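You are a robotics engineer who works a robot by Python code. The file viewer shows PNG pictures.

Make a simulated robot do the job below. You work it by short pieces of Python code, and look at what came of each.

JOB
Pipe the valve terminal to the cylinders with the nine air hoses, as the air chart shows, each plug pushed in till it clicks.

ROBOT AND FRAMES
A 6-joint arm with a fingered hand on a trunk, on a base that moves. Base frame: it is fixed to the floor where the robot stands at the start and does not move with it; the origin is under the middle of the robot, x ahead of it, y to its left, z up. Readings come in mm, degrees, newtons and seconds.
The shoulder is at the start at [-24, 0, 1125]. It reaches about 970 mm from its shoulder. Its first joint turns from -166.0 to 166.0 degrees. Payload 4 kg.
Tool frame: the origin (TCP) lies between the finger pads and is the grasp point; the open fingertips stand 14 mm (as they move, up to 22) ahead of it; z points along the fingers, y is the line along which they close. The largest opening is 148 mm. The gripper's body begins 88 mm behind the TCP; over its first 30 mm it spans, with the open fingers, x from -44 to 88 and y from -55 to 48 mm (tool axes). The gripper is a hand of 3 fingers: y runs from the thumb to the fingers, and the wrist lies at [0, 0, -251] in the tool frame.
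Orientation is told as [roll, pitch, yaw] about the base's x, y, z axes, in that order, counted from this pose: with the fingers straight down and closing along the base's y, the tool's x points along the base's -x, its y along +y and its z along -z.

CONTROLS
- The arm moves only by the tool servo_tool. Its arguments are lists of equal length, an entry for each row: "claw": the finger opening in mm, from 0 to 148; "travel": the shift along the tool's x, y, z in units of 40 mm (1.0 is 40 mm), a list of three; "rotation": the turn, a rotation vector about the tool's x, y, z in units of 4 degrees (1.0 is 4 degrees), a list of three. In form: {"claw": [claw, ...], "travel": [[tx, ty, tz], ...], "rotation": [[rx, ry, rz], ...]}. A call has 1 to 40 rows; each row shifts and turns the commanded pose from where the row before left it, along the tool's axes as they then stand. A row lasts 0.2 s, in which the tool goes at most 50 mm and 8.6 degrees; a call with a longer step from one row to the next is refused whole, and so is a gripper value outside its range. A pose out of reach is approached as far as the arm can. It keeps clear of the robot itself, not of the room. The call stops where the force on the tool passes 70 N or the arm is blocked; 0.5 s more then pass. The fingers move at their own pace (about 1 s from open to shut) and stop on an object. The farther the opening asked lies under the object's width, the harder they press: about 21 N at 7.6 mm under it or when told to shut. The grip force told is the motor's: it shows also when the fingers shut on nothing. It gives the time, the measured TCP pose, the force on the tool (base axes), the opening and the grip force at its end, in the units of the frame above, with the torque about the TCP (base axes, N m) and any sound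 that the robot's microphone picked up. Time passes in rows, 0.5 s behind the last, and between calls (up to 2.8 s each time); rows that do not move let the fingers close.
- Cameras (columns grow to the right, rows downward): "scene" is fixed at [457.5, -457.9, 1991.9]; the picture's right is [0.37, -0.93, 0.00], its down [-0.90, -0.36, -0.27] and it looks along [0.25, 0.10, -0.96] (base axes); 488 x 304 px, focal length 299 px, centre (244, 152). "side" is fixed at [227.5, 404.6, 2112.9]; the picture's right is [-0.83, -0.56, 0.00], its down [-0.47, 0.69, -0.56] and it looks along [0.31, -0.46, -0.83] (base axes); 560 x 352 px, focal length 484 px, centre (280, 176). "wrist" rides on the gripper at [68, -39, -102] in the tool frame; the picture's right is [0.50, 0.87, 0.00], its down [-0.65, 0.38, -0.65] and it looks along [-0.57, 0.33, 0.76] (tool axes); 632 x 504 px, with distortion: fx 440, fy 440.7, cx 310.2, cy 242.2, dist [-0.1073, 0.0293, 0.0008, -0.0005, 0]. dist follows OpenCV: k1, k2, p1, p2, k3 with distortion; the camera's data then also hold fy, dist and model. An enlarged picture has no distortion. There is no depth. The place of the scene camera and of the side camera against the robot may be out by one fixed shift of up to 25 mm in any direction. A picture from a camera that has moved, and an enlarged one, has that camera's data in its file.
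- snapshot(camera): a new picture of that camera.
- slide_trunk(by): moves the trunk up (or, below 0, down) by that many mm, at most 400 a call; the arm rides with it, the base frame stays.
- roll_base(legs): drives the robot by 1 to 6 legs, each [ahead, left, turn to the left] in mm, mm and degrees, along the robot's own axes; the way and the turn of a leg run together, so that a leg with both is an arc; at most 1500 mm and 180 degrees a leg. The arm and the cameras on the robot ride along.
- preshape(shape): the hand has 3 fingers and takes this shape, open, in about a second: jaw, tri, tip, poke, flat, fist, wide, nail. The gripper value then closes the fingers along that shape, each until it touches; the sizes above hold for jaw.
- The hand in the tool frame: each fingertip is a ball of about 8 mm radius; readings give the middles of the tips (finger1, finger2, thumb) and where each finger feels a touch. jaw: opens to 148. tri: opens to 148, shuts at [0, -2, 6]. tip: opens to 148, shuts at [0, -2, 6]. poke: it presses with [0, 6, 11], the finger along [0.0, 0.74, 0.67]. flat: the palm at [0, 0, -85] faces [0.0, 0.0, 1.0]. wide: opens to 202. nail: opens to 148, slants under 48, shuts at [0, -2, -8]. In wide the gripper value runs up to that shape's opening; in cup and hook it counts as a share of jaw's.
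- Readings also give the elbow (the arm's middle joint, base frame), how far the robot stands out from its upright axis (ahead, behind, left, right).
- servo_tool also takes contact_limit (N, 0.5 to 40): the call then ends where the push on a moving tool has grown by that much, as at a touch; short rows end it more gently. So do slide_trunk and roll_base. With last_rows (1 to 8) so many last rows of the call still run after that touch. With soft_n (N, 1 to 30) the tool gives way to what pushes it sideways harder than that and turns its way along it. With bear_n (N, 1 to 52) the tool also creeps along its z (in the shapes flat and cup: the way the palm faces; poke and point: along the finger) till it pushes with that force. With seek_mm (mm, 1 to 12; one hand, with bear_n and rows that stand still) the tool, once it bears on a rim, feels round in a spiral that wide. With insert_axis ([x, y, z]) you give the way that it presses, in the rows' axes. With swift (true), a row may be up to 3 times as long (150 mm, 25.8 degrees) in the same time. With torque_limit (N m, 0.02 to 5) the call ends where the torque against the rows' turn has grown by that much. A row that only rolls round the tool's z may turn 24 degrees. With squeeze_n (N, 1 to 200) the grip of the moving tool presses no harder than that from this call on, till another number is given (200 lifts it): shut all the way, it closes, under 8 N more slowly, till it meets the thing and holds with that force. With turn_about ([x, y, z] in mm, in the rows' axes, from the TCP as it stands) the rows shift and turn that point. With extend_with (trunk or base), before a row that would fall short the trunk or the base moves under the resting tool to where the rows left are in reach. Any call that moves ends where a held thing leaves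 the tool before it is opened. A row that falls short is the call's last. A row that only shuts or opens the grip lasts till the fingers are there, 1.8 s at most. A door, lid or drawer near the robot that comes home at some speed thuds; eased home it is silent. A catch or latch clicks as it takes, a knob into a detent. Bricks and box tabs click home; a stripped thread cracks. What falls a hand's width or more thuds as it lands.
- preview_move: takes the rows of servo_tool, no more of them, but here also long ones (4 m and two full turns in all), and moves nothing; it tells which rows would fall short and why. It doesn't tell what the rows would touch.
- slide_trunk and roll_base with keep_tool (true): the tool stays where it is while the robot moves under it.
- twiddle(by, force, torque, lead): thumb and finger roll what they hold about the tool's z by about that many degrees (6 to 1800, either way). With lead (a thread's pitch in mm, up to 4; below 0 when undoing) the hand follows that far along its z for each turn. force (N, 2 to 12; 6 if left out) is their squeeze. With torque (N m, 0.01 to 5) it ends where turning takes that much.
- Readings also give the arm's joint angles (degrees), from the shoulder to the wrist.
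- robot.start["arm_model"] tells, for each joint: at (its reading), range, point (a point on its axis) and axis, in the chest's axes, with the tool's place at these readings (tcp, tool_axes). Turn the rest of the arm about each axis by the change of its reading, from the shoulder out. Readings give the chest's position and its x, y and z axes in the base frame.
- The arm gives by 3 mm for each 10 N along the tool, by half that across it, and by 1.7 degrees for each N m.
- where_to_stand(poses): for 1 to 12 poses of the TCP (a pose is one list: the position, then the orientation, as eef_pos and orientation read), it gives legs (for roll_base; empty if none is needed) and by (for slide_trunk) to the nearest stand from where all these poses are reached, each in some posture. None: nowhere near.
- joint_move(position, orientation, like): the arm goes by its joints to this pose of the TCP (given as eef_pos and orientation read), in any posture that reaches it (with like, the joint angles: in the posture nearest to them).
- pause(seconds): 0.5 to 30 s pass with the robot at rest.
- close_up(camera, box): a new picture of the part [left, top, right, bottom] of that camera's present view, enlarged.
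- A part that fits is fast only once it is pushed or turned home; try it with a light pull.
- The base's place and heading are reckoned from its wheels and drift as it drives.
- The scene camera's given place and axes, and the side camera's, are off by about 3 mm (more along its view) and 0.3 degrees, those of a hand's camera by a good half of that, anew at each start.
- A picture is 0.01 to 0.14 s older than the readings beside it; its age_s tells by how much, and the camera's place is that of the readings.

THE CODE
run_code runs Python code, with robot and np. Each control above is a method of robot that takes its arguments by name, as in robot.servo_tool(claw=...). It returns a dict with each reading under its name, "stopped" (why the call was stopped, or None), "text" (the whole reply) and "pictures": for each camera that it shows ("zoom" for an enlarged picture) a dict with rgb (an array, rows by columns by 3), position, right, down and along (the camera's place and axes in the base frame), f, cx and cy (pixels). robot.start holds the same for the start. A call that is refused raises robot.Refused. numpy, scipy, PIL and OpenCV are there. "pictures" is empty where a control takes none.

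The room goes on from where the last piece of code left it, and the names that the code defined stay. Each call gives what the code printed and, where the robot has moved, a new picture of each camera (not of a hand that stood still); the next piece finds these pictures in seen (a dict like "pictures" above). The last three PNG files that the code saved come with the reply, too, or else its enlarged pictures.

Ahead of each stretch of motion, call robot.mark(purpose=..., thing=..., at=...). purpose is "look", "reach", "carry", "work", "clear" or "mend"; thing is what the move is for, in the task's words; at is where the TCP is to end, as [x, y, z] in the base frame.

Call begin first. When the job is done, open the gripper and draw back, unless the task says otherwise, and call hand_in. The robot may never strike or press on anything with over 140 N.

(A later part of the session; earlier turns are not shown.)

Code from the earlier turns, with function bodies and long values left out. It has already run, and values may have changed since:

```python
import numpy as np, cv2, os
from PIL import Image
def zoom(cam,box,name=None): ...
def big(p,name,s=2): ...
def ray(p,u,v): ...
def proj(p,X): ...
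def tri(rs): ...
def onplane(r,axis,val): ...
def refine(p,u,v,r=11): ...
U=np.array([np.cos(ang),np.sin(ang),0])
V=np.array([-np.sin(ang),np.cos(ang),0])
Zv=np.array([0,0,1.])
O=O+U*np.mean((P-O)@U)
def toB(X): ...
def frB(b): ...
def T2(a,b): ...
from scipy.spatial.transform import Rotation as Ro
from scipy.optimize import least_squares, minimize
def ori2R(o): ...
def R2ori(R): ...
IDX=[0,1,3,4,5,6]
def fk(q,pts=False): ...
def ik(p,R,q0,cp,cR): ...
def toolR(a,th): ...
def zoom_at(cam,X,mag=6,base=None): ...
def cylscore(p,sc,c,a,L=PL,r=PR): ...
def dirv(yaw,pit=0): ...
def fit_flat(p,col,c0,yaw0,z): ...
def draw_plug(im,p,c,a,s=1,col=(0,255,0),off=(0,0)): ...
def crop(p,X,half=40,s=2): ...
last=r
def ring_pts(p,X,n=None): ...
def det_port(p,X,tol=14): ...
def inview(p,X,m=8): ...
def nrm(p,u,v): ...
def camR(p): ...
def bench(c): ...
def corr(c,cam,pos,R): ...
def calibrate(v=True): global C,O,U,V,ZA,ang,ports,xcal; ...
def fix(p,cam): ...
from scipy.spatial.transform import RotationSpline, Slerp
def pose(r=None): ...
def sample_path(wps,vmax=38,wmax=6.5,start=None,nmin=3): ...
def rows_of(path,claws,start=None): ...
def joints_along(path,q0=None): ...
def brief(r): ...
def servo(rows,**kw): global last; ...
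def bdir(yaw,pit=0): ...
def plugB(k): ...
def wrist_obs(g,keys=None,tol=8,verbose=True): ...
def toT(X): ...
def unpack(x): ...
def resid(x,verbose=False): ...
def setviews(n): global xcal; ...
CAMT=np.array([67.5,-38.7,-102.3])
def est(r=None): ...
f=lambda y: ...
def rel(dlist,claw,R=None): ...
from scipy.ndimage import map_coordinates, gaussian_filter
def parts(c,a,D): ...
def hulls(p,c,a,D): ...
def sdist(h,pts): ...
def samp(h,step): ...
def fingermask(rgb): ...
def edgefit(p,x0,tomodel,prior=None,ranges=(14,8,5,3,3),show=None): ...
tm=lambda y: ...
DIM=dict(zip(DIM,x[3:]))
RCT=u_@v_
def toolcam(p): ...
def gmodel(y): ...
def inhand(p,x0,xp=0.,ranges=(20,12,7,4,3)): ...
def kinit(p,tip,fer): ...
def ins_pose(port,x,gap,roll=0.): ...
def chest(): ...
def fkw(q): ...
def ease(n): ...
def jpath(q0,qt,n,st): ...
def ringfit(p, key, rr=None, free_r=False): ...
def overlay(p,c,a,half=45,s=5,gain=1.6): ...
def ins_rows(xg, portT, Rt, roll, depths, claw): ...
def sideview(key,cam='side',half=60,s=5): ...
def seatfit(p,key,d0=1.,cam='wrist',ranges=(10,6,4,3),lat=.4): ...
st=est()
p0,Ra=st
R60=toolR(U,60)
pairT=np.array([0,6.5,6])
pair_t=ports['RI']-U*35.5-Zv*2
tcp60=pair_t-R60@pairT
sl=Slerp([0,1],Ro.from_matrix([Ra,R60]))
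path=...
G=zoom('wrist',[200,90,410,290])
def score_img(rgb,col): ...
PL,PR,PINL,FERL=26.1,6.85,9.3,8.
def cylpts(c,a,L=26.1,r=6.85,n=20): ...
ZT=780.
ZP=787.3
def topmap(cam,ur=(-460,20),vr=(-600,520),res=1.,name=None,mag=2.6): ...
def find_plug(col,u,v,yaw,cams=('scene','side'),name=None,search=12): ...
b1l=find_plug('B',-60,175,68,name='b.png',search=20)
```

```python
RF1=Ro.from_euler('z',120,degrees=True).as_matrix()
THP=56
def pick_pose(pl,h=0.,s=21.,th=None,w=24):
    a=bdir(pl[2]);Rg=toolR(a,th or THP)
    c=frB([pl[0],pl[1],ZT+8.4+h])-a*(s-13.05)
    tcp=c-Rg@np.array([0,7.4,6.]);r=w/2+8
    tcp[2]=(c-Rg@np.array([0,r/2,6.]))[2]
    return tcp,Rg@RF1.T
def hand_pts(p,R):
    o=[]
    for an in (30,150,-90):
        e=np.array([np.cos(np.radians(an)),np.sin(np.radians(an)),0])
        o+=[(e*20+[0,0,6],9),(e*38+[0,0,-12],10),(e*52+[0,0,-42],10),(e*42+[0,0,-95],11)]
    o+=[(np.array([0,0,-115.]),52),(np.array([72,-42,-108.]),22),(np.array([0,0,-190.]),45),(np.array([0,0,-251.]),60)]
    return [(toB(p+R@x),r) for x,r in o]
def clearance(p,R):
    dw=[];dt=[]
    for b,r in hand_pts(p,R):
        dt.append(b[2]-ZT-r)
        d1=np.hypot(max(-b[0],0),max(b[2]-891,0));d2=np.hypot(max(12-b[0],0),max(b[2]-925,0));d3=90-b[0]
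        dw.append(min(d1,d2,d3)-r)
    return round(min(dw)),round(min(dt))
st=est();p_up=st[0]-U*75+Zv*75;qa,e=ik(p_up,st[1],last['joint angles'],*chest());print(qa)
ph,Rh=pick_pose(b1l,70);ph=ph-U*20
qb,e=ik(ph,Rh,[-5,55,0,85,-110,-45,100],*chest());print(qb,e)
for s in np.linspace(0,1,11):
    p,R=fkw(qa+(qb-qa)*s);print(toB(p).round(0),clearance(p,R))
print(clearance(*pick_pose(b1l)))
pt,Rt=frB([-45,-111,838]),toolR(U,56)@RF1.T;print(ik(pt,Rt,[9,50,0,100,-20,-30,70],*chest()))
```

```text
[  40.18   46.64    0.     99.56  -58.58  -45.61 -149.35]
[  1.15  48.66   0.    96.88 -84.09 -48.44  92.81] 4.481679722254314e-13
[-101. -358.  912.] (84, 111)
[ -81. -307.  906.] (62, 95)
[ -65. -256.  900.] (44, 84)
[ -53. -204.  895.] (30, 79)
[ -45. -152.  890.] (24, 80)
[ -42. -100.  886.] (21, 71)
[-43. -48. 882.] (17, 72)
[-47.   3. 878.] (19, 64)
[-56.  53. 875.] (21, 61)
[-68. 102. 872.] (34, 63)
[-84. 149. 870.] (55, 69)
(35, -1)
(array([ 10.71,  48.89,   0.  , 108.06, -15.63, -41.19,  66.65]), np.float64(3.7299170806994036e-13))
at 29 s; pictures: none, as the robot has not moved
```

```python
st=est();ph,Rh=pick_pose(b1l,14)
Rq=lambda s:fkw(qa+(qb-qa)*s)[1]
wp=[(st[0]-U*28+Zv*10,st[1]),(frB([-110,-300,895]),Rq(.14)),(frB([-125,-100,905]),Rq(.5)),(frB([-90,115,860]),Rq(.9)),(ph,Rh)]
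path,fr=sample_path(wp,vmax=40,wmax=14,start=st)
path=[(st[0],st[1])]+path
J=joints_along(path)
for (p,R),j in zip(path,J): print(toB(p).round(0),clearance(p,R),j.round(0))
rows=rows_of(path,24,st)
print(robot.preview_move(**rows)['text'])
```

```text
[ -26. -357.  837.] (2, 36) [  35.   61.   81.  -56.  -41. -147.    0.]
[ -35. -358.  840.] (11, 39) [  35.   60.   83.  -56.  -42. -148.    0.]
[ -59. -356.  850.] (35, 49) [  37.   57.   89.  -55.  -44. -150.    0.]
[ -87. -339.  872.] (63, 67) [  38.   52.   96.  -58.  -46. -141.    0.]
[-106. -314.  890.] (82, 79) [  38.   48.  102.  -61.  -48. -126.    0.]
[-112. -283.  897.] (89, 82) [  37.   46.  105.  -64.  -50. -112.    0.]
[-115. -249.  900.] (92, 84) [ 36.  44. 107. -65. -51. -97.   0.]
[-118. -214.  902.] (96, 87) [ 33.  43. 109. -67. -51. -82.   0.]
[-120. -177.  904.] (99, 92) [ 31.  41. 111. -68. -51. -68.   0.]
[-123. -140.  905.] (103, 93) [ 28.  40. 113. -69. -51. -53.   0.]
[-125. -103.  905.] (106, 90) [ 25.  40. 115. -68. -52. -40.   0.]
[-125.  -66.  904.] (104, 91) [ 21.  39. 116. -67. -52. -26.   0.]
[-123.  -28.  900.] (98, 89) [ 18.  39. 116. -67. -51. -11.   0.]
[-118.    9.  894.] (91, 80) [ 14.  40. 114. -68. -50.   6.   0.]
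[-111.   45.  886.] (79, 71) [ 10.  42. 112. -70. -49.  23.   0.]
[-103.   78.  876.] (68, 62) [  7.  44. 108. -73. -48.  40.   0.]
[-93. 108. 864.] (58, 53) [  4.  47. 103. -76. -48.  58.   0.]
[-79. 132. 842.] (47, 37) [  2.  52.  96. -79. -48.  76.   0.]
[-68. 145. 821.] (38, 20) [  1.  56.  91. -82. -48.  88.   0.]
[-65. 149. 814.] (35, 13) [  1.  58.  89. -83. -48.  92.   0.]
every row is in reach
fingertips at the last pose, as now bent (base frame): [[864.0, -105.0, 822.0], [868.0, -122.0, 804.0], [853.0, -111.0, 808.0]]
at 29 s; pictures: scene, wrist, side
```

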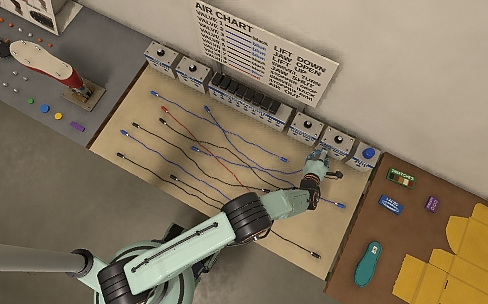

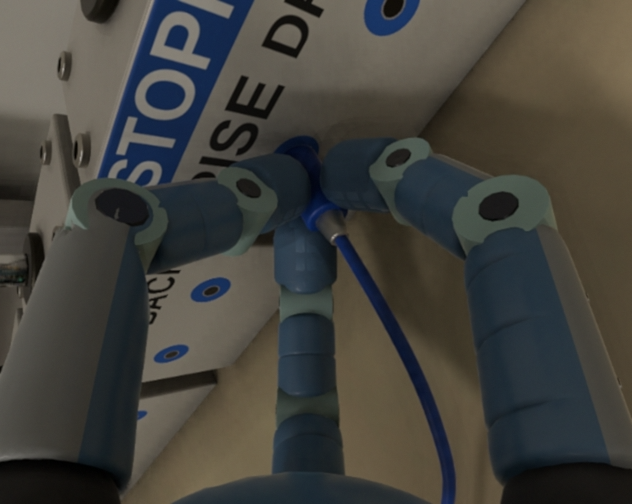

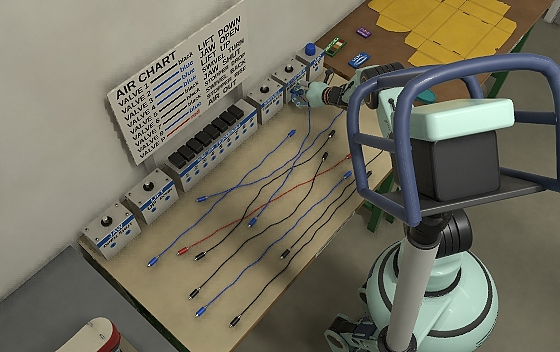

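```python
def sub(rows,a,b): return {k:v[a:b] for k,v in rows.items()}
robot.mark(purpose='reach',thing='left plug of the first blue hose',at=ph.tolist())
r=servo(rows,swift=True);print(toB(est()[0]),toB(ph),Ro.from_matrix(est()[1]@Rh.T).as_rotvec(degrees=True))
RF=RF1
def wrist_plug(pl,col,name='a.png'):
    w=robot.snapshot(camera='wrist')['pictures']['wrist'];wf=fix(w,'wrist');X=frB([pl[0],pl[1],ZP-.45])
    p=zoom_at('wrist',X,3.3,wf);pf=fix(p,'wrist');sc=score_img(p['rgb'],col);fm=fingermask(p['rgb']);sc[fm]=0
    tm=lambda y:(frB([y[0],y[1],ZP-.45]),bdir(y[2]),DIM)
    x0=np.array(pl,float)
    s=minimize(lambda y:-cylscore(pf,sc,*tm(y)[:2],PL,PR),x0,method='Nelder-Mead',options=dict(initial_simplex=np.r_[[x0],x0+np.diag([2,2,4])],xatol=.05,fatol=1))
    y,sd,rms,n,vis=edgefit(pf,s.x,tm,ranges=(12,7,4,3));print('wrist plug',s.x.round(1),y.round(1),rms,n,'vs',np.round(pl,1))
    Image.fromarray(np.clip(vis*1.3,0,255).astype(np.uint8)).save(name)
    R=camR(p)@RCT.T;return y,(p['position']-R@CAMT,R)
y,stc=wrist_plug(b1l,'B');print(toB(stc[0]))
```

```text
t 34.6 stopped None B [-65.2 149.7 814.2] F [ 0.8 -0.9 -0.1] w 24.6 ff 0.2 q [1.0, 57.7, 0.0, 88.4, -83.7, -48.4, 92.5] tips [[18.2, 10.2, 6.1], [-16.8, 9.9, 4.8], [0.0, -19.9, 6.2]] {"joints allow a turn about the tool's z of": [80.0, -260.0]}
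[-65.7  150.17 813.83] [-64.52 149.02 814.05] [0.15 0.35 0.01]
wrist plug [-59.2 158.   62.4] [-59.3 157.4  62.5] [0.71, 0.84, 0.44] [20, 90, 32] vs [-60.4 156.8  61.7]
[-66.15 150.56 813.54]
at 35 s; pictures: scene, wrist, side, a.png
```

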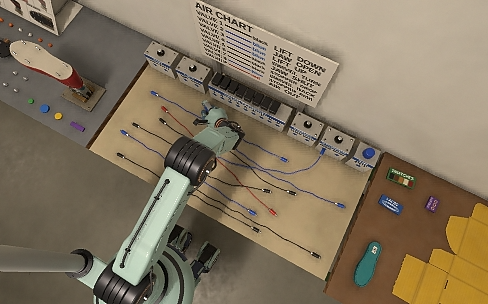

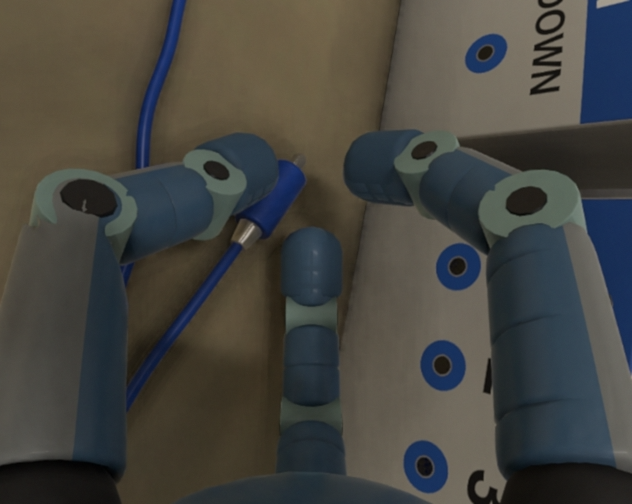

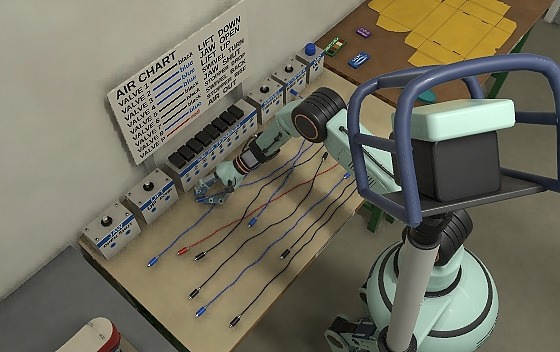

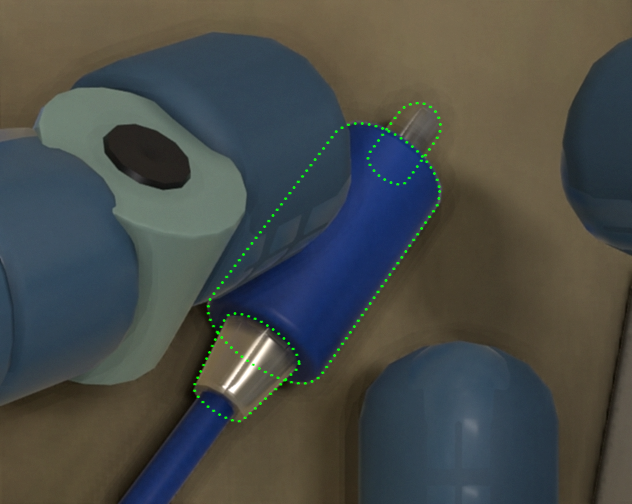

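```python
wrist_obs(4);setviews(5)
def grab(y,stc,pre=2.8,sq=200):
    pt,Rt=pick_pose(y,0);p0,Ra=stc;d=pt-p0;dh=d*[1,1,0]
    path=[(p0+dh*.6+Zv*d[2]*.25,Slerp([0,1],Ro.from_matrix([Ra,Rt]))(.6).as_matrix()),(p0+dh+Zv*d[2]*.6,Rt),(pt+Zv*1.5,Rt),(pt-Zv*pre*.4,Rt),(pt-Zv*pre*.8,Rt)]
    servo(rows_of(path,24,stc),contact_limit=7)
    r=servo(rel([-Zv*pre*.2,[0,0,0]],[15,5]),squeeze_n=sq)
    g=lambda v:None if v is None else (RF.T@np.array(v)).round(1).tolist()
    print('grip frame tips',[g(v) for v in r['fingertips']],'touch',[g(v) for v in r.get('touch',[])])
    return r
r=grab(y,stc)
BOX=[220,70,430,270]
G=zoom('wrist',BOX);Image.fromarray(np.clip(G['rgb']*1.3,0,255).astype(np.uint8)).save('a.png')
```

```text
LD d 205 err 1.4 area 0.99 [ 0.  -0.4  1.1]
1 d 173 err 1.08 area 1.01 [-0. -0.  1.]
2 d 172 err 1.05 area 1.01 [0.  0.1 0.9]
3 d 179 err 1.05 area 1.0 [0.  0.3 0.8]
t 35.9 stopped None B [-63.2 149.3 800. ] F [-1.   1.6  5.3] w 24.4 ff 0.0 q [1.3, 60.1, 0.0, 85.9, -84.5, -49.0, 92.0] tips [[18.2, 10.2, 6.1], [-16.8, 9.9, 4.8], [0.2, -17.6, 5.4]] {'touch': [None, None, [-5.0, -19.9, 15.5]], "joints allow a turn about the tool's z of": [80.0, -260.0]}
t 36.8 stopped None B [-64.4 148.2 797.6] F [-0.4  0.1  0.7] w 15.9 ff 18.6 q [1.3, 60.3, 0.0, 86.0, -84.3, -48.8, 91.7] tips [[6.5, 4.3, 3.5], [-12.6, 9.0, 4.6], [-0.4, -13.5, 4.7]] {'touch': [None, [-10.7, 3.1, 5.9], [-3.7, -8.7, 5.7]], "joints allow a turn about the tool's z of": [80.0, -260.0]}
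grip frame tips [[0.5, -7.8, 3.5], [14.1, 6.4, 4.6], [-11.5, 7.1, 4.7]] touch [None, [8.0, 7.7, 5.9], [-5.7, 7.6, 5.7]]
at 37 s; pictures: scene, wrist, side, a.png
```

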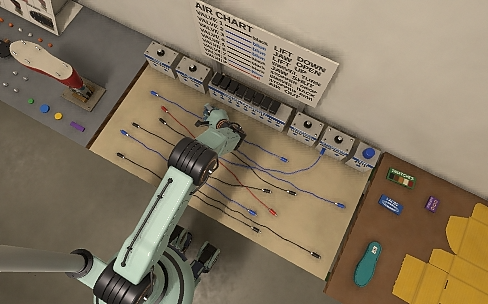

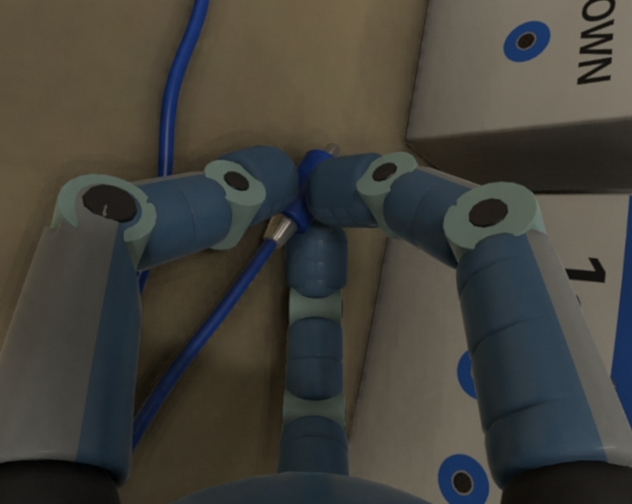

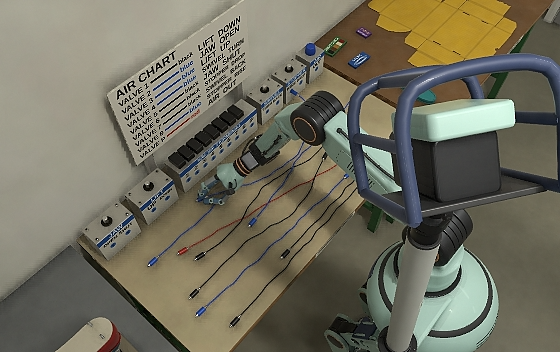

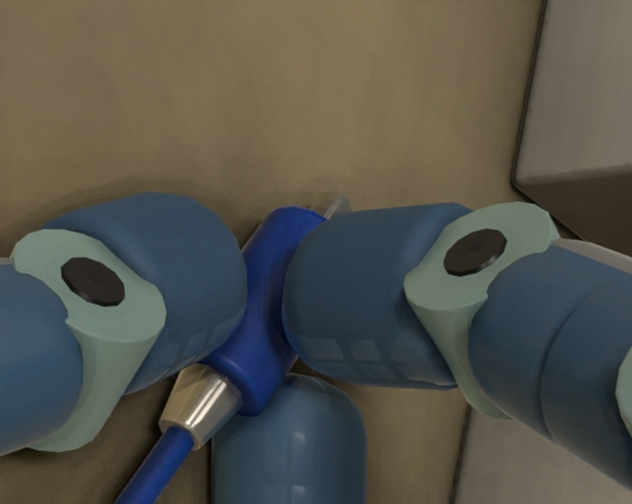

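```python
def gtips(r):
    g=lambda v:None if v is None else (RF.T@np.array(v)).round(1).tolist()
    print('  tips',[g(v) for v in r['fingertips']],'touch',[g(v) for v in r.get('touch',[])])
def brief(r):
    p,R=pose(r);F=toB(O+np.array(r.get('mean force',r['contact_force'])))
    print('t',r['time_s'],'stop',r['stopped'],'B',toB(p).round(1),'F',F.round(1),'w',r['gripper_width'],'ff',r['finger_force'],'q',np.round(r['joint angles']).astype(int)[IDX],{k:v for k,v in r.items() if k not in robot.start and k not in('touch','mean force') and not k.startswith('joints allow')});gtips(r)
def pairx(r=None):
    r=r or last;t=[RF.T@np.array(v) for v in r['fingertips']];t=sorted(t,key=lambda v:v[0]);return (t[0][0]+t[2][0])/2
def kinit(p,tip,fer,xp=None):
    q=toolcam(p);xp=pairx() if xp is None else xp
    def f(y):
        c,a,D=gmodel(y);uv=proj(q,[c+a*(D['L']/2+D['pl']-D['pr']),c-a*(D['L']/2+D['fl'])])
        return np.r_[(uv-[tip,fer]).ravel(),(y[0]-xp)*5]
    return least_squares(f,[0,2,12,55,0]).x
xa,v1=inhand(G,kinit(G,(331,210),(178,435)),pairx(),ranges=(8,5,3,3))
robot.mark(purpose='carry',thing='left plug of the first blue hose',at=(ports['8']-U*45).tolist())
r=servo(rel([Zv*4,Zv*10-U*3-V*3,Zv*14-U*6-V*10],5))
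G=zoom('wrist',BOX);xb,v2=inhand(G,xa,pairx(),ranges=(10,6,4,3))
Image.fromarray(np.clip(np.hstack([v1,v2])*1.3,0,255).astype(np.uint8)).save('a.png')
```

```text
inhand [ 1.41  2.58 14.15 56.01 -0.66] sd [0.29 0.21 0.5  0.57 0.43] [0.5, 0.5, 0.0] [12, 27, 19] tip [ 1.15 -9.9  32.67]
t 38.0 stop stopped in row 3: the held thing left the tool; the commanded pose is now the measured one B [-66.6 142.7 811. ] F [-0.9  0.3 -0.4] w 9.6 ff 20.3 q [  2  58  88 -85 -49  92] {'stopped in row 3': 'the held thing left the tool; the commanded pose is now the measured one'}
  tips [[-1.4, -6.2, 3.9], [4.8, 4.3, 3.0], [-7.0, 4.9, 3.1]] touch []
inhand [-1.05  2.8   6.63 43.28 -7.04] sd [ 0.38  0.33  1.03 27.76 17.14] [None, 0.49, 0.48] [0, 5, 8] tip [ -3.79 -13.34  21.82]
at 38 s; pictures: scene, wrist, side, a.png
```

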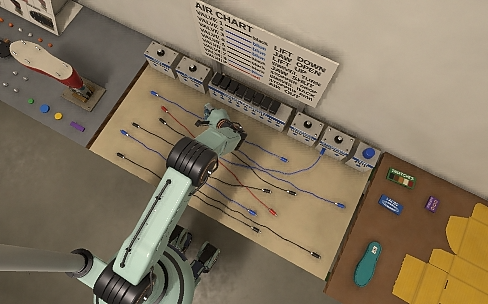

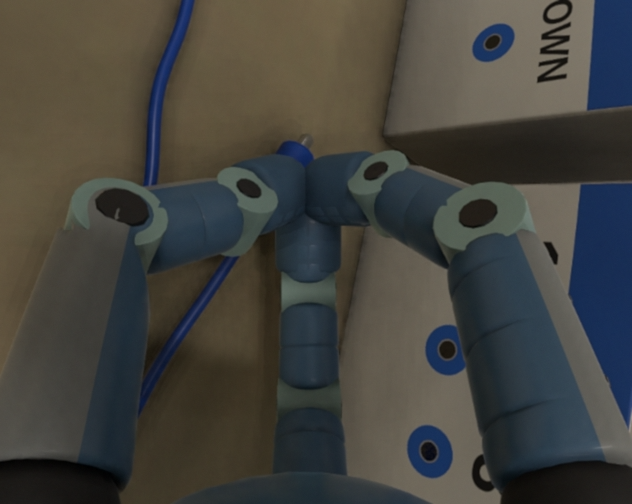

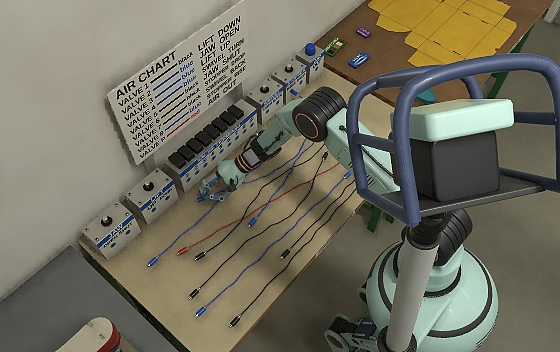

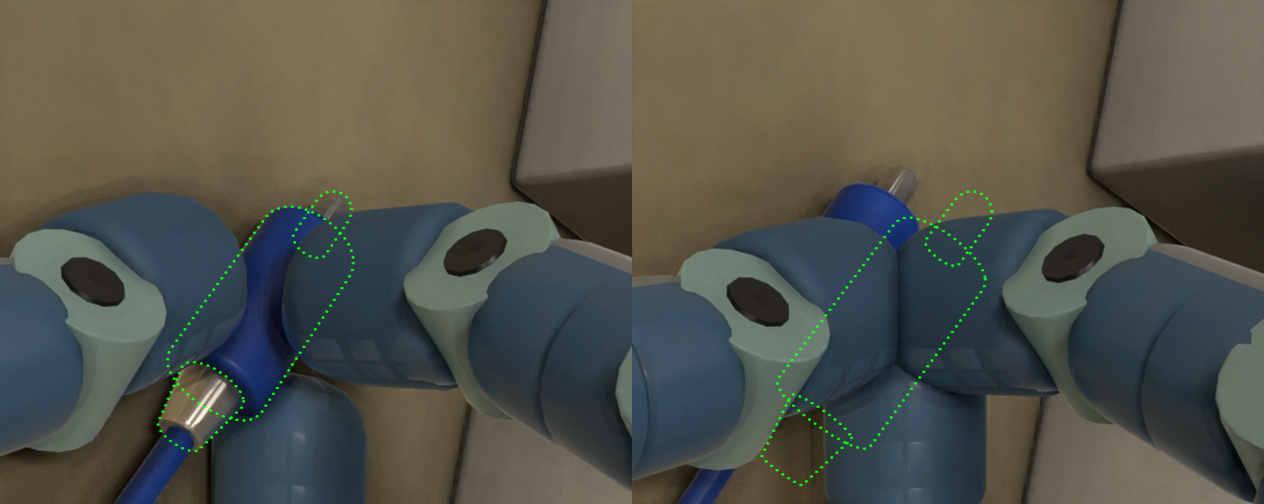

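```python
wf=fix(seen['wrist'],'wrist');tp=toB(onplane(ray(wf,305,141),2,ZP-.45));hs=toB(onplane(ray(wf,228,268),2,ZT+5));print(tp,hs)
yaw=np.degrees(np.arctan2(tp[1]-hs[1],tp[0]-hs[0]));pl=np.r_[tp[:2]-19.8*np.array([np.cos(np.radians(yaw)),np.sin(np.radians(yaw))]),yaw];print(pl)
st=est();ph,Rh=pick_pose(pl,10,s=20)
robot.mark(purpose='mend',thing='left plug of the first blue hose',at=pick_pose(pl,0,s=20)[0].tolist())
path,fr=sample_path([(ph,Rh)],start=st,nmin=2)
r=servo(rows_of(path,24,st))
y,stc=wrist_plug(pl,'B')
```

```text
[-50.34 175.2  786.85] [-69.66 123.1  785.  ]
[-57.23 156.64  69.66]
t 39.3 stop None B [-61.5 148.3 809.8] F [ 0.4  0.2 -0.4] w 23.1 ff 0.0 q [  2  61  80 -95 -52  98] {}
  tips [[0.7, -20.0, 5.6], [16.0, 10.3, 5.7], [-17.9, 10.2, 6.1]] touch []
wrist plug [-57.9 158.3  67. ] [-57.9 157.9  67.3] [1.38, 0.94, 0.42] [23, 89, 32] vs [-57.2 156.6  69.7]
at 39 s; pictures: scene, wrist, side, a.png
```

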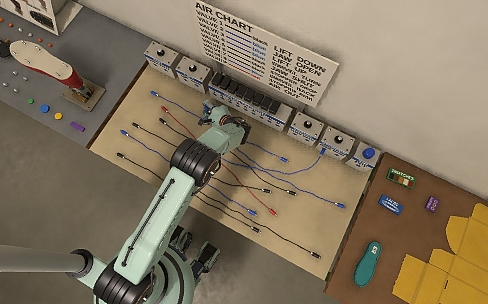

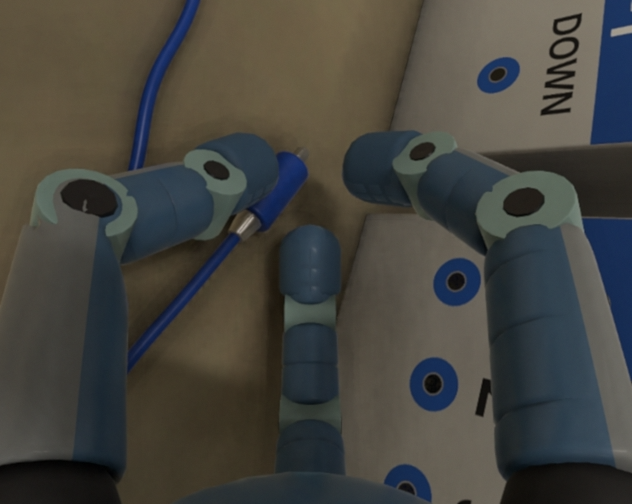

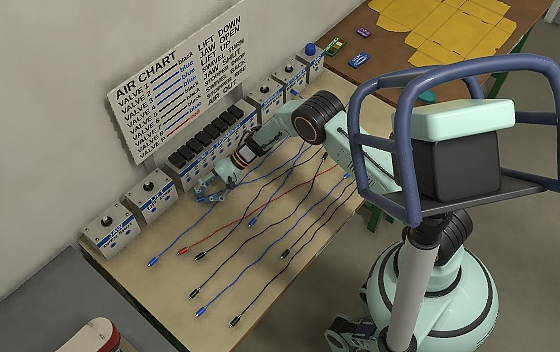

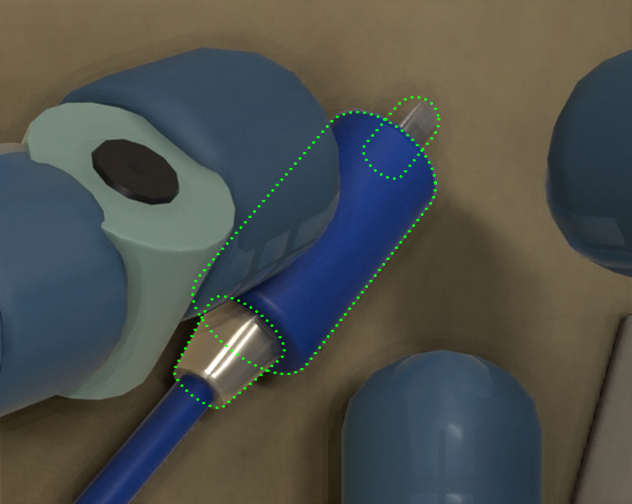

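```python
def grab(y,stc,pre=2.0,sq=9,s=20,cl=9):
    pt,Rt=pick_pose(y,0,s=s);p0,Ra=stc;d=pt-p0;dh=d*[1,1,0]
    path=[(p0+dh*.6+Zv*d[2]*.25,Slerp([0,1],Ro.from_matrix([Ra,Rt]))(.6).as_matrix()),(p0+dh+Zv*d[2]*.6,Rt),(pt+Zv*1.5,Rt),(pt-Zv*pre*.4,Rt)]
    servo(rows_of(path,24,stc),contact_limit=8)
    return servo(rel([-Zv*pre*.6,[0,0,0],[0,0,0]],[15,cl,cl]),squeeze_n=sq)
r=grab(y,stc)
G=zoom('wrist',BOX);xa,v1=inhand(G,[pairx(),3,13,56,0],pairx(),ranges=(16,10,6,4,3))
Image.fromarray(np.clip(v1*1.3,0,255).astype(np.uint8)).save('a.png')
```

```text
t 40.5 stop None B [-60.  150.5 801.5] F [0.2 0.8 2.4] w 23.2 ff 0.1 q [  2  62  81 -92 -52  96] {}
  tips [[0.7, -20.0, 5.6], [16.0, 10.3, 5.7], [-16.2, 9.6, 5.9]] touch [None, None, [-14.2, 14.9, 14.9]]
t 41.3 stop None B [-59.9 150.1 799. ] F [ 0.5  0.4 -0.3] w 19.2 ff 4.3 q [  2  62  81 -92 -52  96] {}
  tips [[-0.4, -8.4, 1.2], [13.1, 5.3, 4.4], [-13.3, 7.6, 4.0]] touch [None, [7.5, 5.7, 5.0], [-6.5, 7.8, 5.2]]
inhand [ 0.07  3.81 11.55 64.5   3.86] sd [0.32 0.24 0.57 0.59 0.49] [0.47, 0.74, 0.35] [4, 26, 16] tip [ 1.58 -5.79 31.67]
at 41 s; pictures: scene, wrist, side, a.png
```

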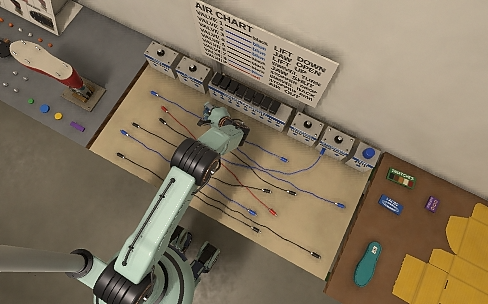

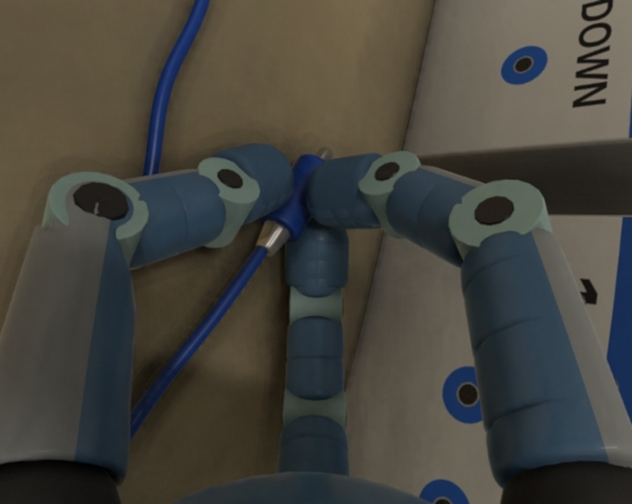

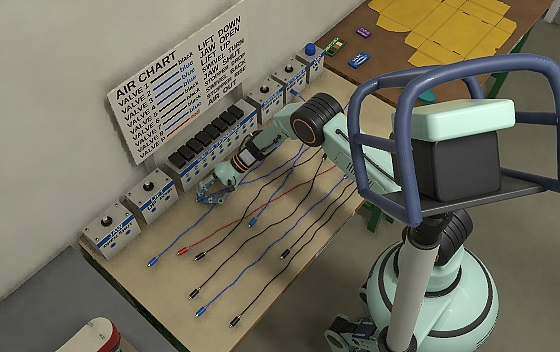

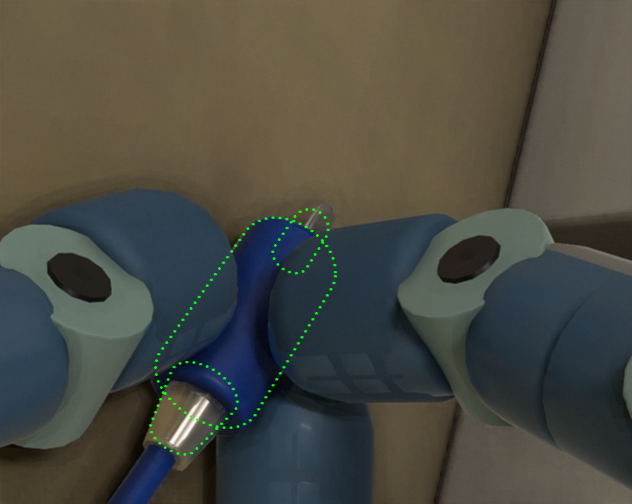

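```python
last=robot.pause(seconds=0.5);brief(last)
def inhand_auto(p,x0,col,xp=None):
    xp=pairx() if xp is None else xp;q=toolcam(p);best=None
    for dz,dy,dth in [(0,0,0),(2.5,-1.6,0),(-2.5,1.6,0),(1,1.5,0),(-1,-1.5,0),(0,0,7),(0,0,-7)]:
        x,sd,rms,n,vis=edgefit(q,np.array([xp,x0[1]+dy,x0[2]+dz,x0[3]+dth,x0[4]]),gmodel,prior=lambda y:[(y[0]-xp)/.5],ranges=(14,8,5,3))
        sc_=sum(m*w/(1+(e or 9)**2/1.5) for m,e,w in zip(n,rms,(2,1,2)))
        if best is None or sc_>best[0]: best=(sc_,x,sd,rms,n,vis)
    _,x,sd,rms,n,vis=best;c,a,_=gmodel(x);print('inhand',x.round(2),'sd',sd.round(2),rms,n,'tip',(RF.T@(c+a*(DIM['L']/2+DIM['pl']))).round(2))
    return x,vis
def bright(v,g=1.4): return np.clip(v*g,0,255).astype(np.uint8)
G=zoom('wrist',BOX);xa,v1=inhand_auto(G,[0,3,13,56,0],'B')
Image.fromarray(bright(v1)).save('a.png')
```

```text
t 42.1 stop None B [-59.8 150.2 799.1] F [-0.  -0.  -0.1] w 18.8 ff 3.9 q [  2  62  81 -92 -52  96] {}
  tips [[-0.0, -12.2, 3.1], [13.4, 6.9, 5.7], [-13.1, 8.0, 4.3]] touch [None, [7.3, 9.2, 5.0], [-6.8, 8.4, 5.8]]
inhand [ 0.53  5.4  11.4  56.87  2.65] sd [0.24 0.18 0.4  0.57 0.36] [0.5, 0.43, 0.05] [10, 33, 24] tip [ 1.56 -6.79 30.09]
at 42 s; pictures: scene, wrist, side, a.png
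```

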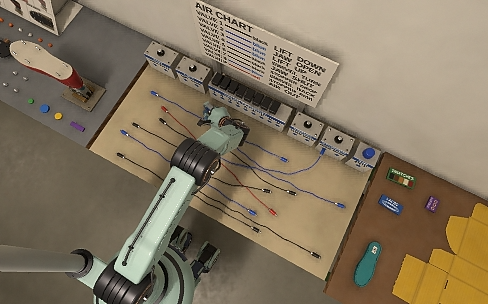

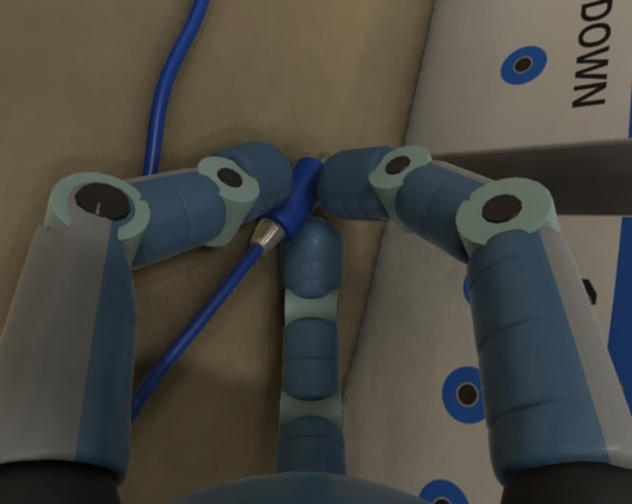

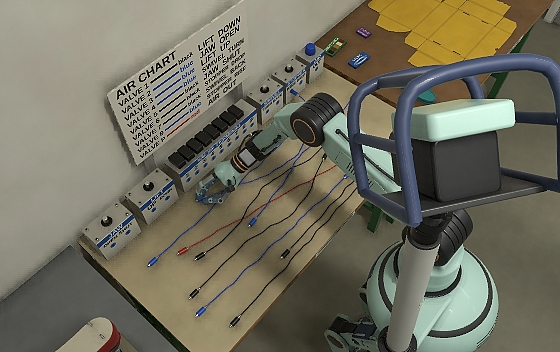

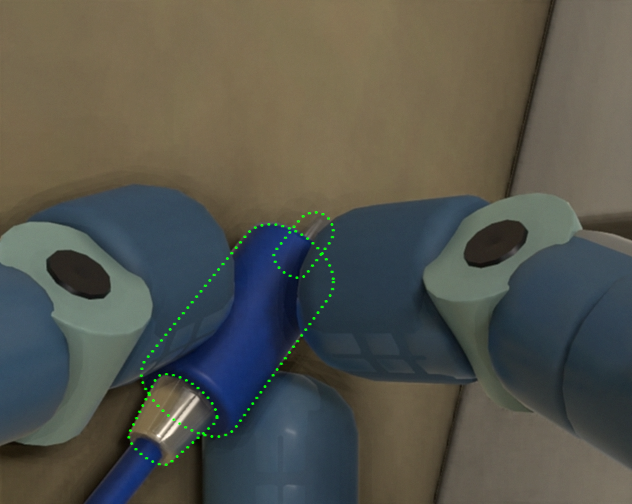

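```python
robot.mark(purpose='carry',thing='left plug of the first blue hose',at=(ports['8']-U*45).tolist())
r=servo(rel([Zv*3,Zv*7-U*2-V*2,Zv*12-U*5-V*8],9))
G=zoom('wrist',BOX);xb,v2=inhand_auto(G,xa,'B')
Image.fromarray(bright(v2)).save('a.png')
```

```text
t 43.1 stop None B [-70.1 140.4 821.4] F [ 0.6 -0.3 -1.4] w 18.8 ff 4.3 q [  3  58  85 -92 -52  96] {}
  tips [[-0.0, -12.2, 3.1], [13.0, 7.5, 5.0], [-13.1, 8.0, 4.3]] touch [None, [6.8, 8.9, 6.1], [-7.0, 8.3, 5.6]]
inhand [ 0.8   5.7  12.06 56.16  2.35] sd [0.23 0.17 0.38 0.52 0.32] [0.23, 0.4, 0.03] [12, 32, 26] tip [ 1.72 -6.73 30.6 ]
at 43 s; pictures: scene, wrist, side, a.png
```

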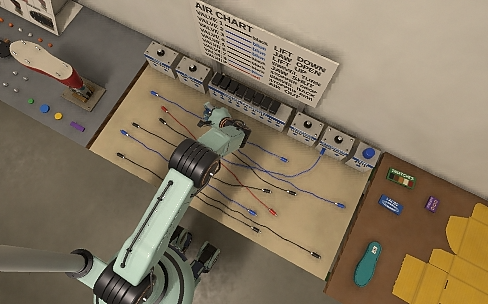

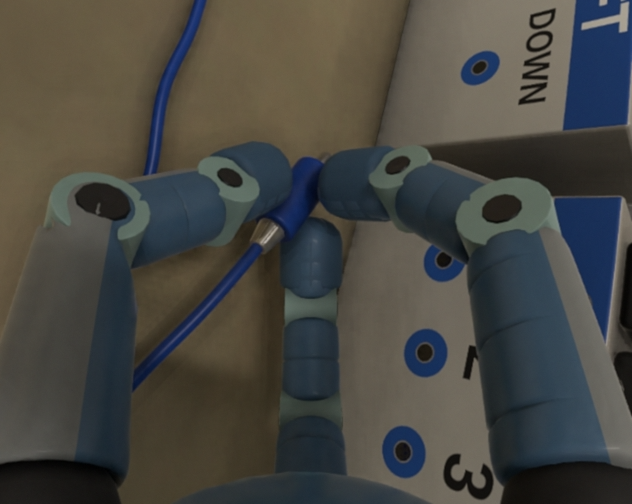

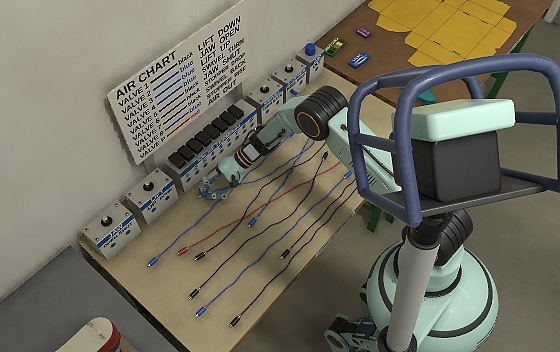

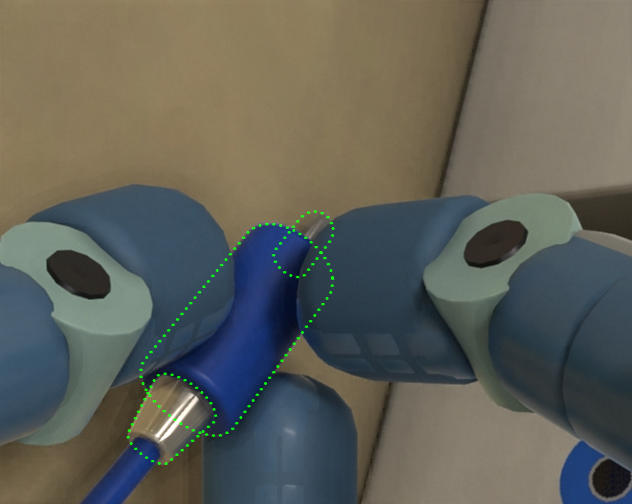

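```python
def rz(deg): return Ro.from_euler('z',deg,degrees=True).as_matrix()
def measure(key,x0,col,name='a.png',box=None):
    G=zoom('wrist',box or BOX);x,vis=inhand_auto(G,x0,col)
    xr,X0,Rt,e,T=ringfit(G,key);portT=(xr[:3]+X0)/2 if np.linalg.norm(xr[:3]-X0)<3 else xr[:3]
    # keep the ring's line of sight, take the depth from both
    q=toolcam(G);d=xr[:3]-q['position'];d/=np.linalg.norm(d);portT=q['position']+d*((portT-q['position'])@d)
    c,a,D=gmodel(x);tip=c+a*(D['L']/2+D['pl'])
    print('ring-vs-reading',toB(O+Rt@(xr[:3]-X0)).round(1),'err',round(e,2),len(T),'port-tip',toB(O+Rt@(portT-tip)).round(2),'dir',toB(O+Rt@a).round(3))
    for q in T: cv2.circle(vis,tuple(((q-.5)*16).astype(int)),8,(255,0,0),-1,cv2.LINE_AA,4)
    tiles=[bright(vis)];cw=ports[key]+Rt@(c-portT)
    for cam in ('side','scene'):
        pf=fix(zoom_at(cam,ports[key]-U*20-C[cam][:3]),cam);tiles.append(overlay(pf,cw,Rt@a,42,3,1.4)[1])
    Image.fromarray(np.hstack([tiles[0],np.vstack(tiles[1:])])).save(name)
    return x,portT,Rt
st=est();pt,Rt=ins_pose('8',xb,12)
wp=[(frB([-95,95,875]),rz(28)@Rt),(frB([-90,-40,875]),rz(0)@Rt),(pt-U*14+Zv*5,Rt),(pt,Rt)]
path,fr=sample_path(wp,vmax=34,start=st);J=joints_along(path);print(J.min(0).round(),J.max(0).round(),min(clearance(*q)[0] for q in path))
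r=servo(rows_of(path,9,st))
BOX=[230,60,440,260]
xg,portT,Rt=measure('8',xb,'B')
```

```text
[ -2.  41.  87. -90. -51.  64.   0.] [ 12.  57. 121.  -9. -41.  95.   0.] 16
t 46.7 stop None B [ -38.7 -111.5  841.5] F [-0.3  0.5 -0.3] w 16.4 ff 4.1 q [ 12  49 106 -21 -41  71] {}
  tips [[0.3, -8.6, 3.4], [13.4, 6.6, 4.7], [-12.2, 7.6, 5.0]] touch [None, [6.8, 7.4, 6.5], [-5.9, 8.0, 5.0]]
inhand [ 1.15  5.2  12.77 54.04  0.46] sd [0.22 0.15 0.36 0.5  0.33] [0.38, 0.41, 0.22] [12, 41, 26] tip [ 1.33 -7.91 30.85]
ring-vs-reading [0.7 1.1 1.1] err 0.12 93 port-tip [ 9.55  0.41 -1.19] dir [1.   0.03 0.04]
at 47 s; pictures: scene, wrist, side, a.png
```

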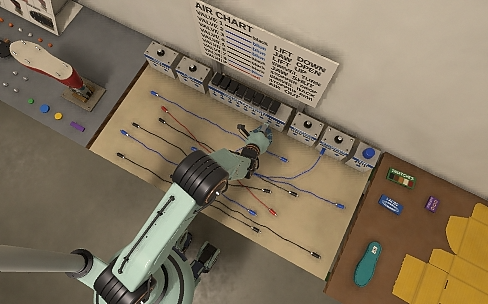

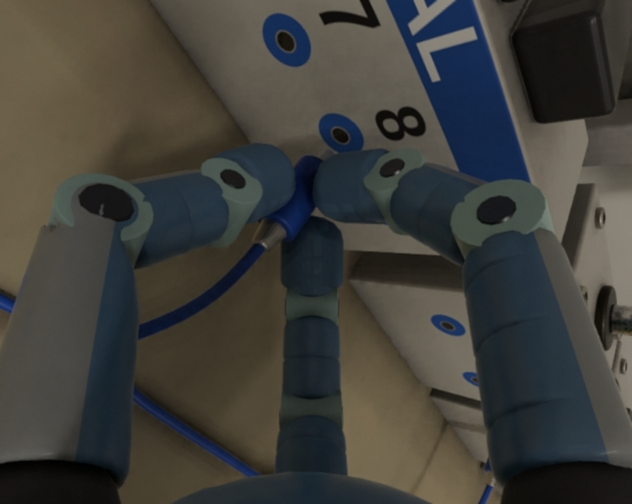

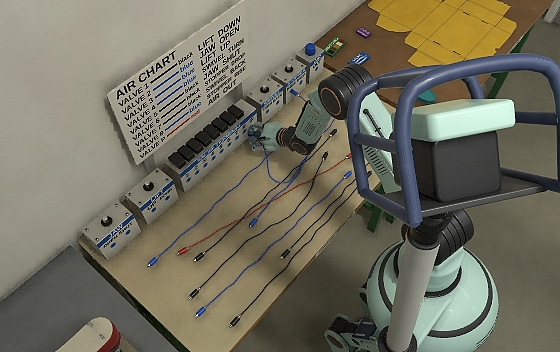

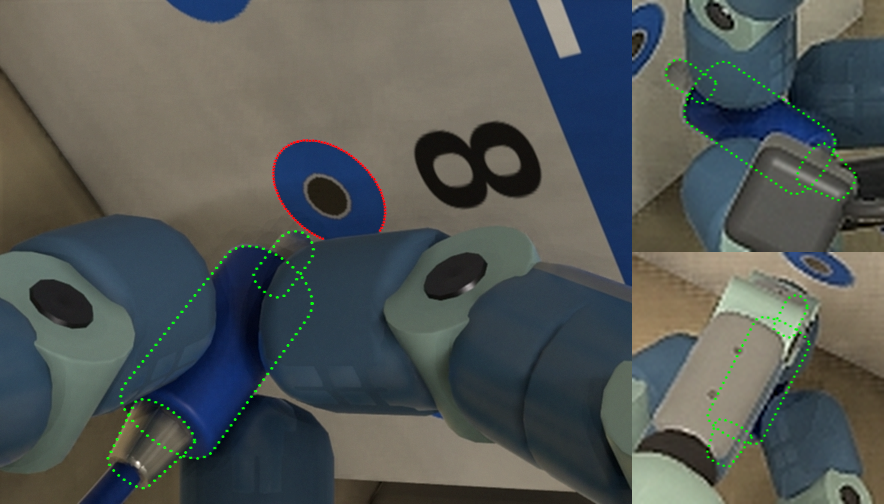

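```python
rows,path=ins_rows(xg,portT,Rt,0,[-1,2,4,5.5,7,8.5,10],9)
p0=est()[0];pfull=p0+Rt@(path[-1][0])-U*.7;print('full depth at',toB(pfull))
robot.mark(purpose='work',thing='blue hose plug into VALVE 8',at=pfull.tolist())
r=servo(rows,contact_limit=3);print(r['text'].split('\n')[0],toB(est()[0]))
def seatlook(key,x0,col,name='a.png'):
    G=zoom('wrist',BOX);x,vis=inhand_auto(G,x0,col)
    R=camR(G)@RCT.T;p=est()[0];c,a,D=gmodel(x);print('face rel. port',(toB(p+R@(c+a*D['L']/2))-toB(ports[key])).round(1),'dir',toB(O+R@a).round(3))
    t=[sideview(key,cam,42,3)[1] for cam in ('side','scene')]
    Image.fromarray(np.hstack([bright(vis),np.vstack(t)])).save(name);return x
xh=seatlook('8',xg,'B')
```

```text
full depth at [ -19.58 -109.9   841.71]
t 48.6 stop stopped in row 7: the force on the tool changed by as much as was asked; the commanded pose now lies on the row's line, as far along as the tool got B [ -25.8 -108.5  841.6] F [-1.6  0.3 -0.2] w 15.6 ff 5.6 q [ 11  49 103 -20 -35  72] {'stopped in row 7': "the force on the tool changed by as much as was asked; the commanded pose now lies on the row's line, as far along as the tool got"}
  tips [[0.0, -8.0, 2.4], [13.6, 6.0, 4.7], [-12.2, 7.6, 5.0]] touch [None, [8.0, 7.5, 5.5], [-5.2, 8.0, 4.8]]
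time_s: 48.6 [ -26.18 -108.68  842.3 ]
inhand [ 2.29  5.38 12.97 40.01 -6.71] sd [0.21 0.14 0.38 0.93 0.58] [0.76, 0.56, 0.45] [12, 35, 25] tip [ -0.32 -11.61  27.24]
face rel. port [-6.3  1.9  4.1] dir [0.96 0.12 0.24]
at 49 s; pictures: scene, wrist, side, a.png
```

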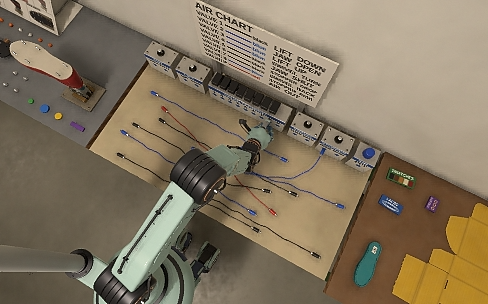

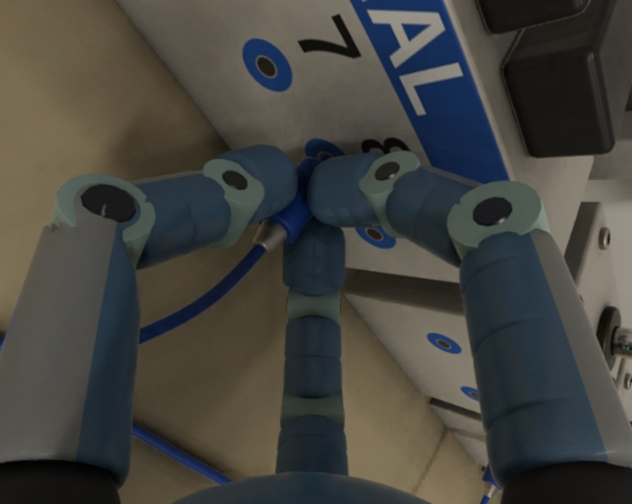

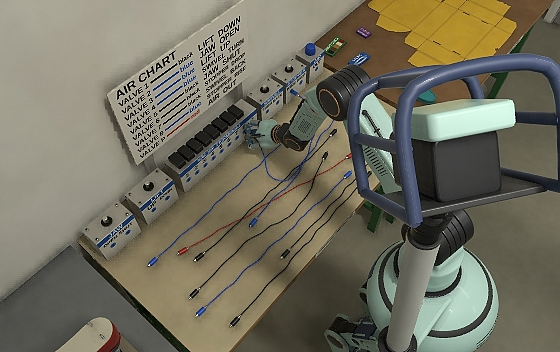

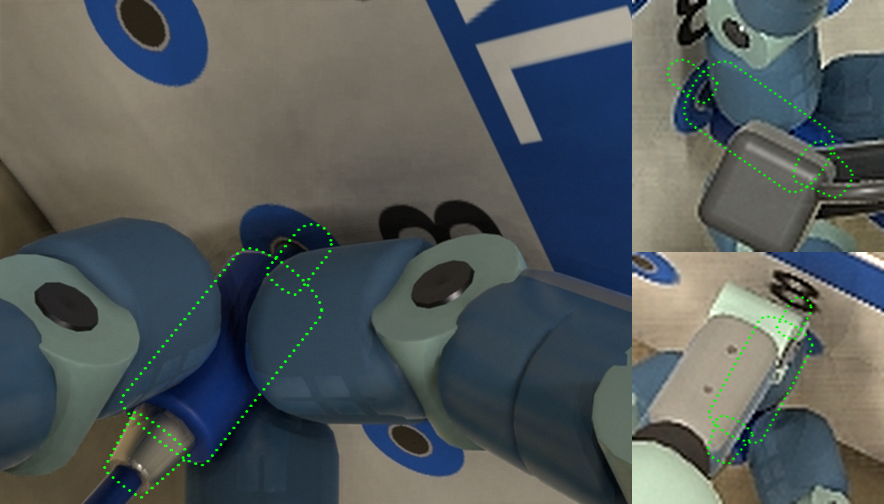

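```python
r=servo(rel([-Zv*.5,U*1.5-Zv*.4,U*1.5,U*1.5],3),squeeze_n=15,contact_limit=14)
G1=zoom('wrist',BOX)
r=servo(rel([U*1.5,U*1.5,U*1.5],3),contact_limit=14);print(toB(est()[0]))
G2=zoom('wrist',BOX)
t=[sideview('8',cam,42,3)[1] for cam in ('side','scene')]
Image.fromarray(np.hstack([bright(G1['rgb'])[:,50:450],bright(G2['rgb'])[:,50:450],np.vstack(t)])).save('a.png')
```

```text
t 50.0 stop None B [ -24.  -110.1  840.9] F [-2.7 -1.9  1. ] w 14.8 ff 15.4 q [ 11  49 103 -20 -34  72] {}
  tips [[0.4, -2.2, -0.5], [12.1, 4.9, 4.0], [-10.2, 6.3, 3.2]] touch [[-0.0, 0.4, 5.9], [7.9, 7.0, 9.0], [-5.4, 6.5, 5.4]]
t 50.9 stop None B [ -22.  -110.5  841.7] F [-7.2 -1.5  1.7] w 12.9 ff 15.0 q [ 10  49 102 -20 -34  72] {}
  tips [[1.6, -1.8, -1.1], [11.2, 5.6, 4.9], [-8.5, 5.3, 3.5]] touch [None, [7.3, 6.4, 9.7], [-4.4, 5.6, 4.1]]
[ -21.29 -110.12  841.24]
at 51 s; pictures: scene, wrist, side, a.png
```

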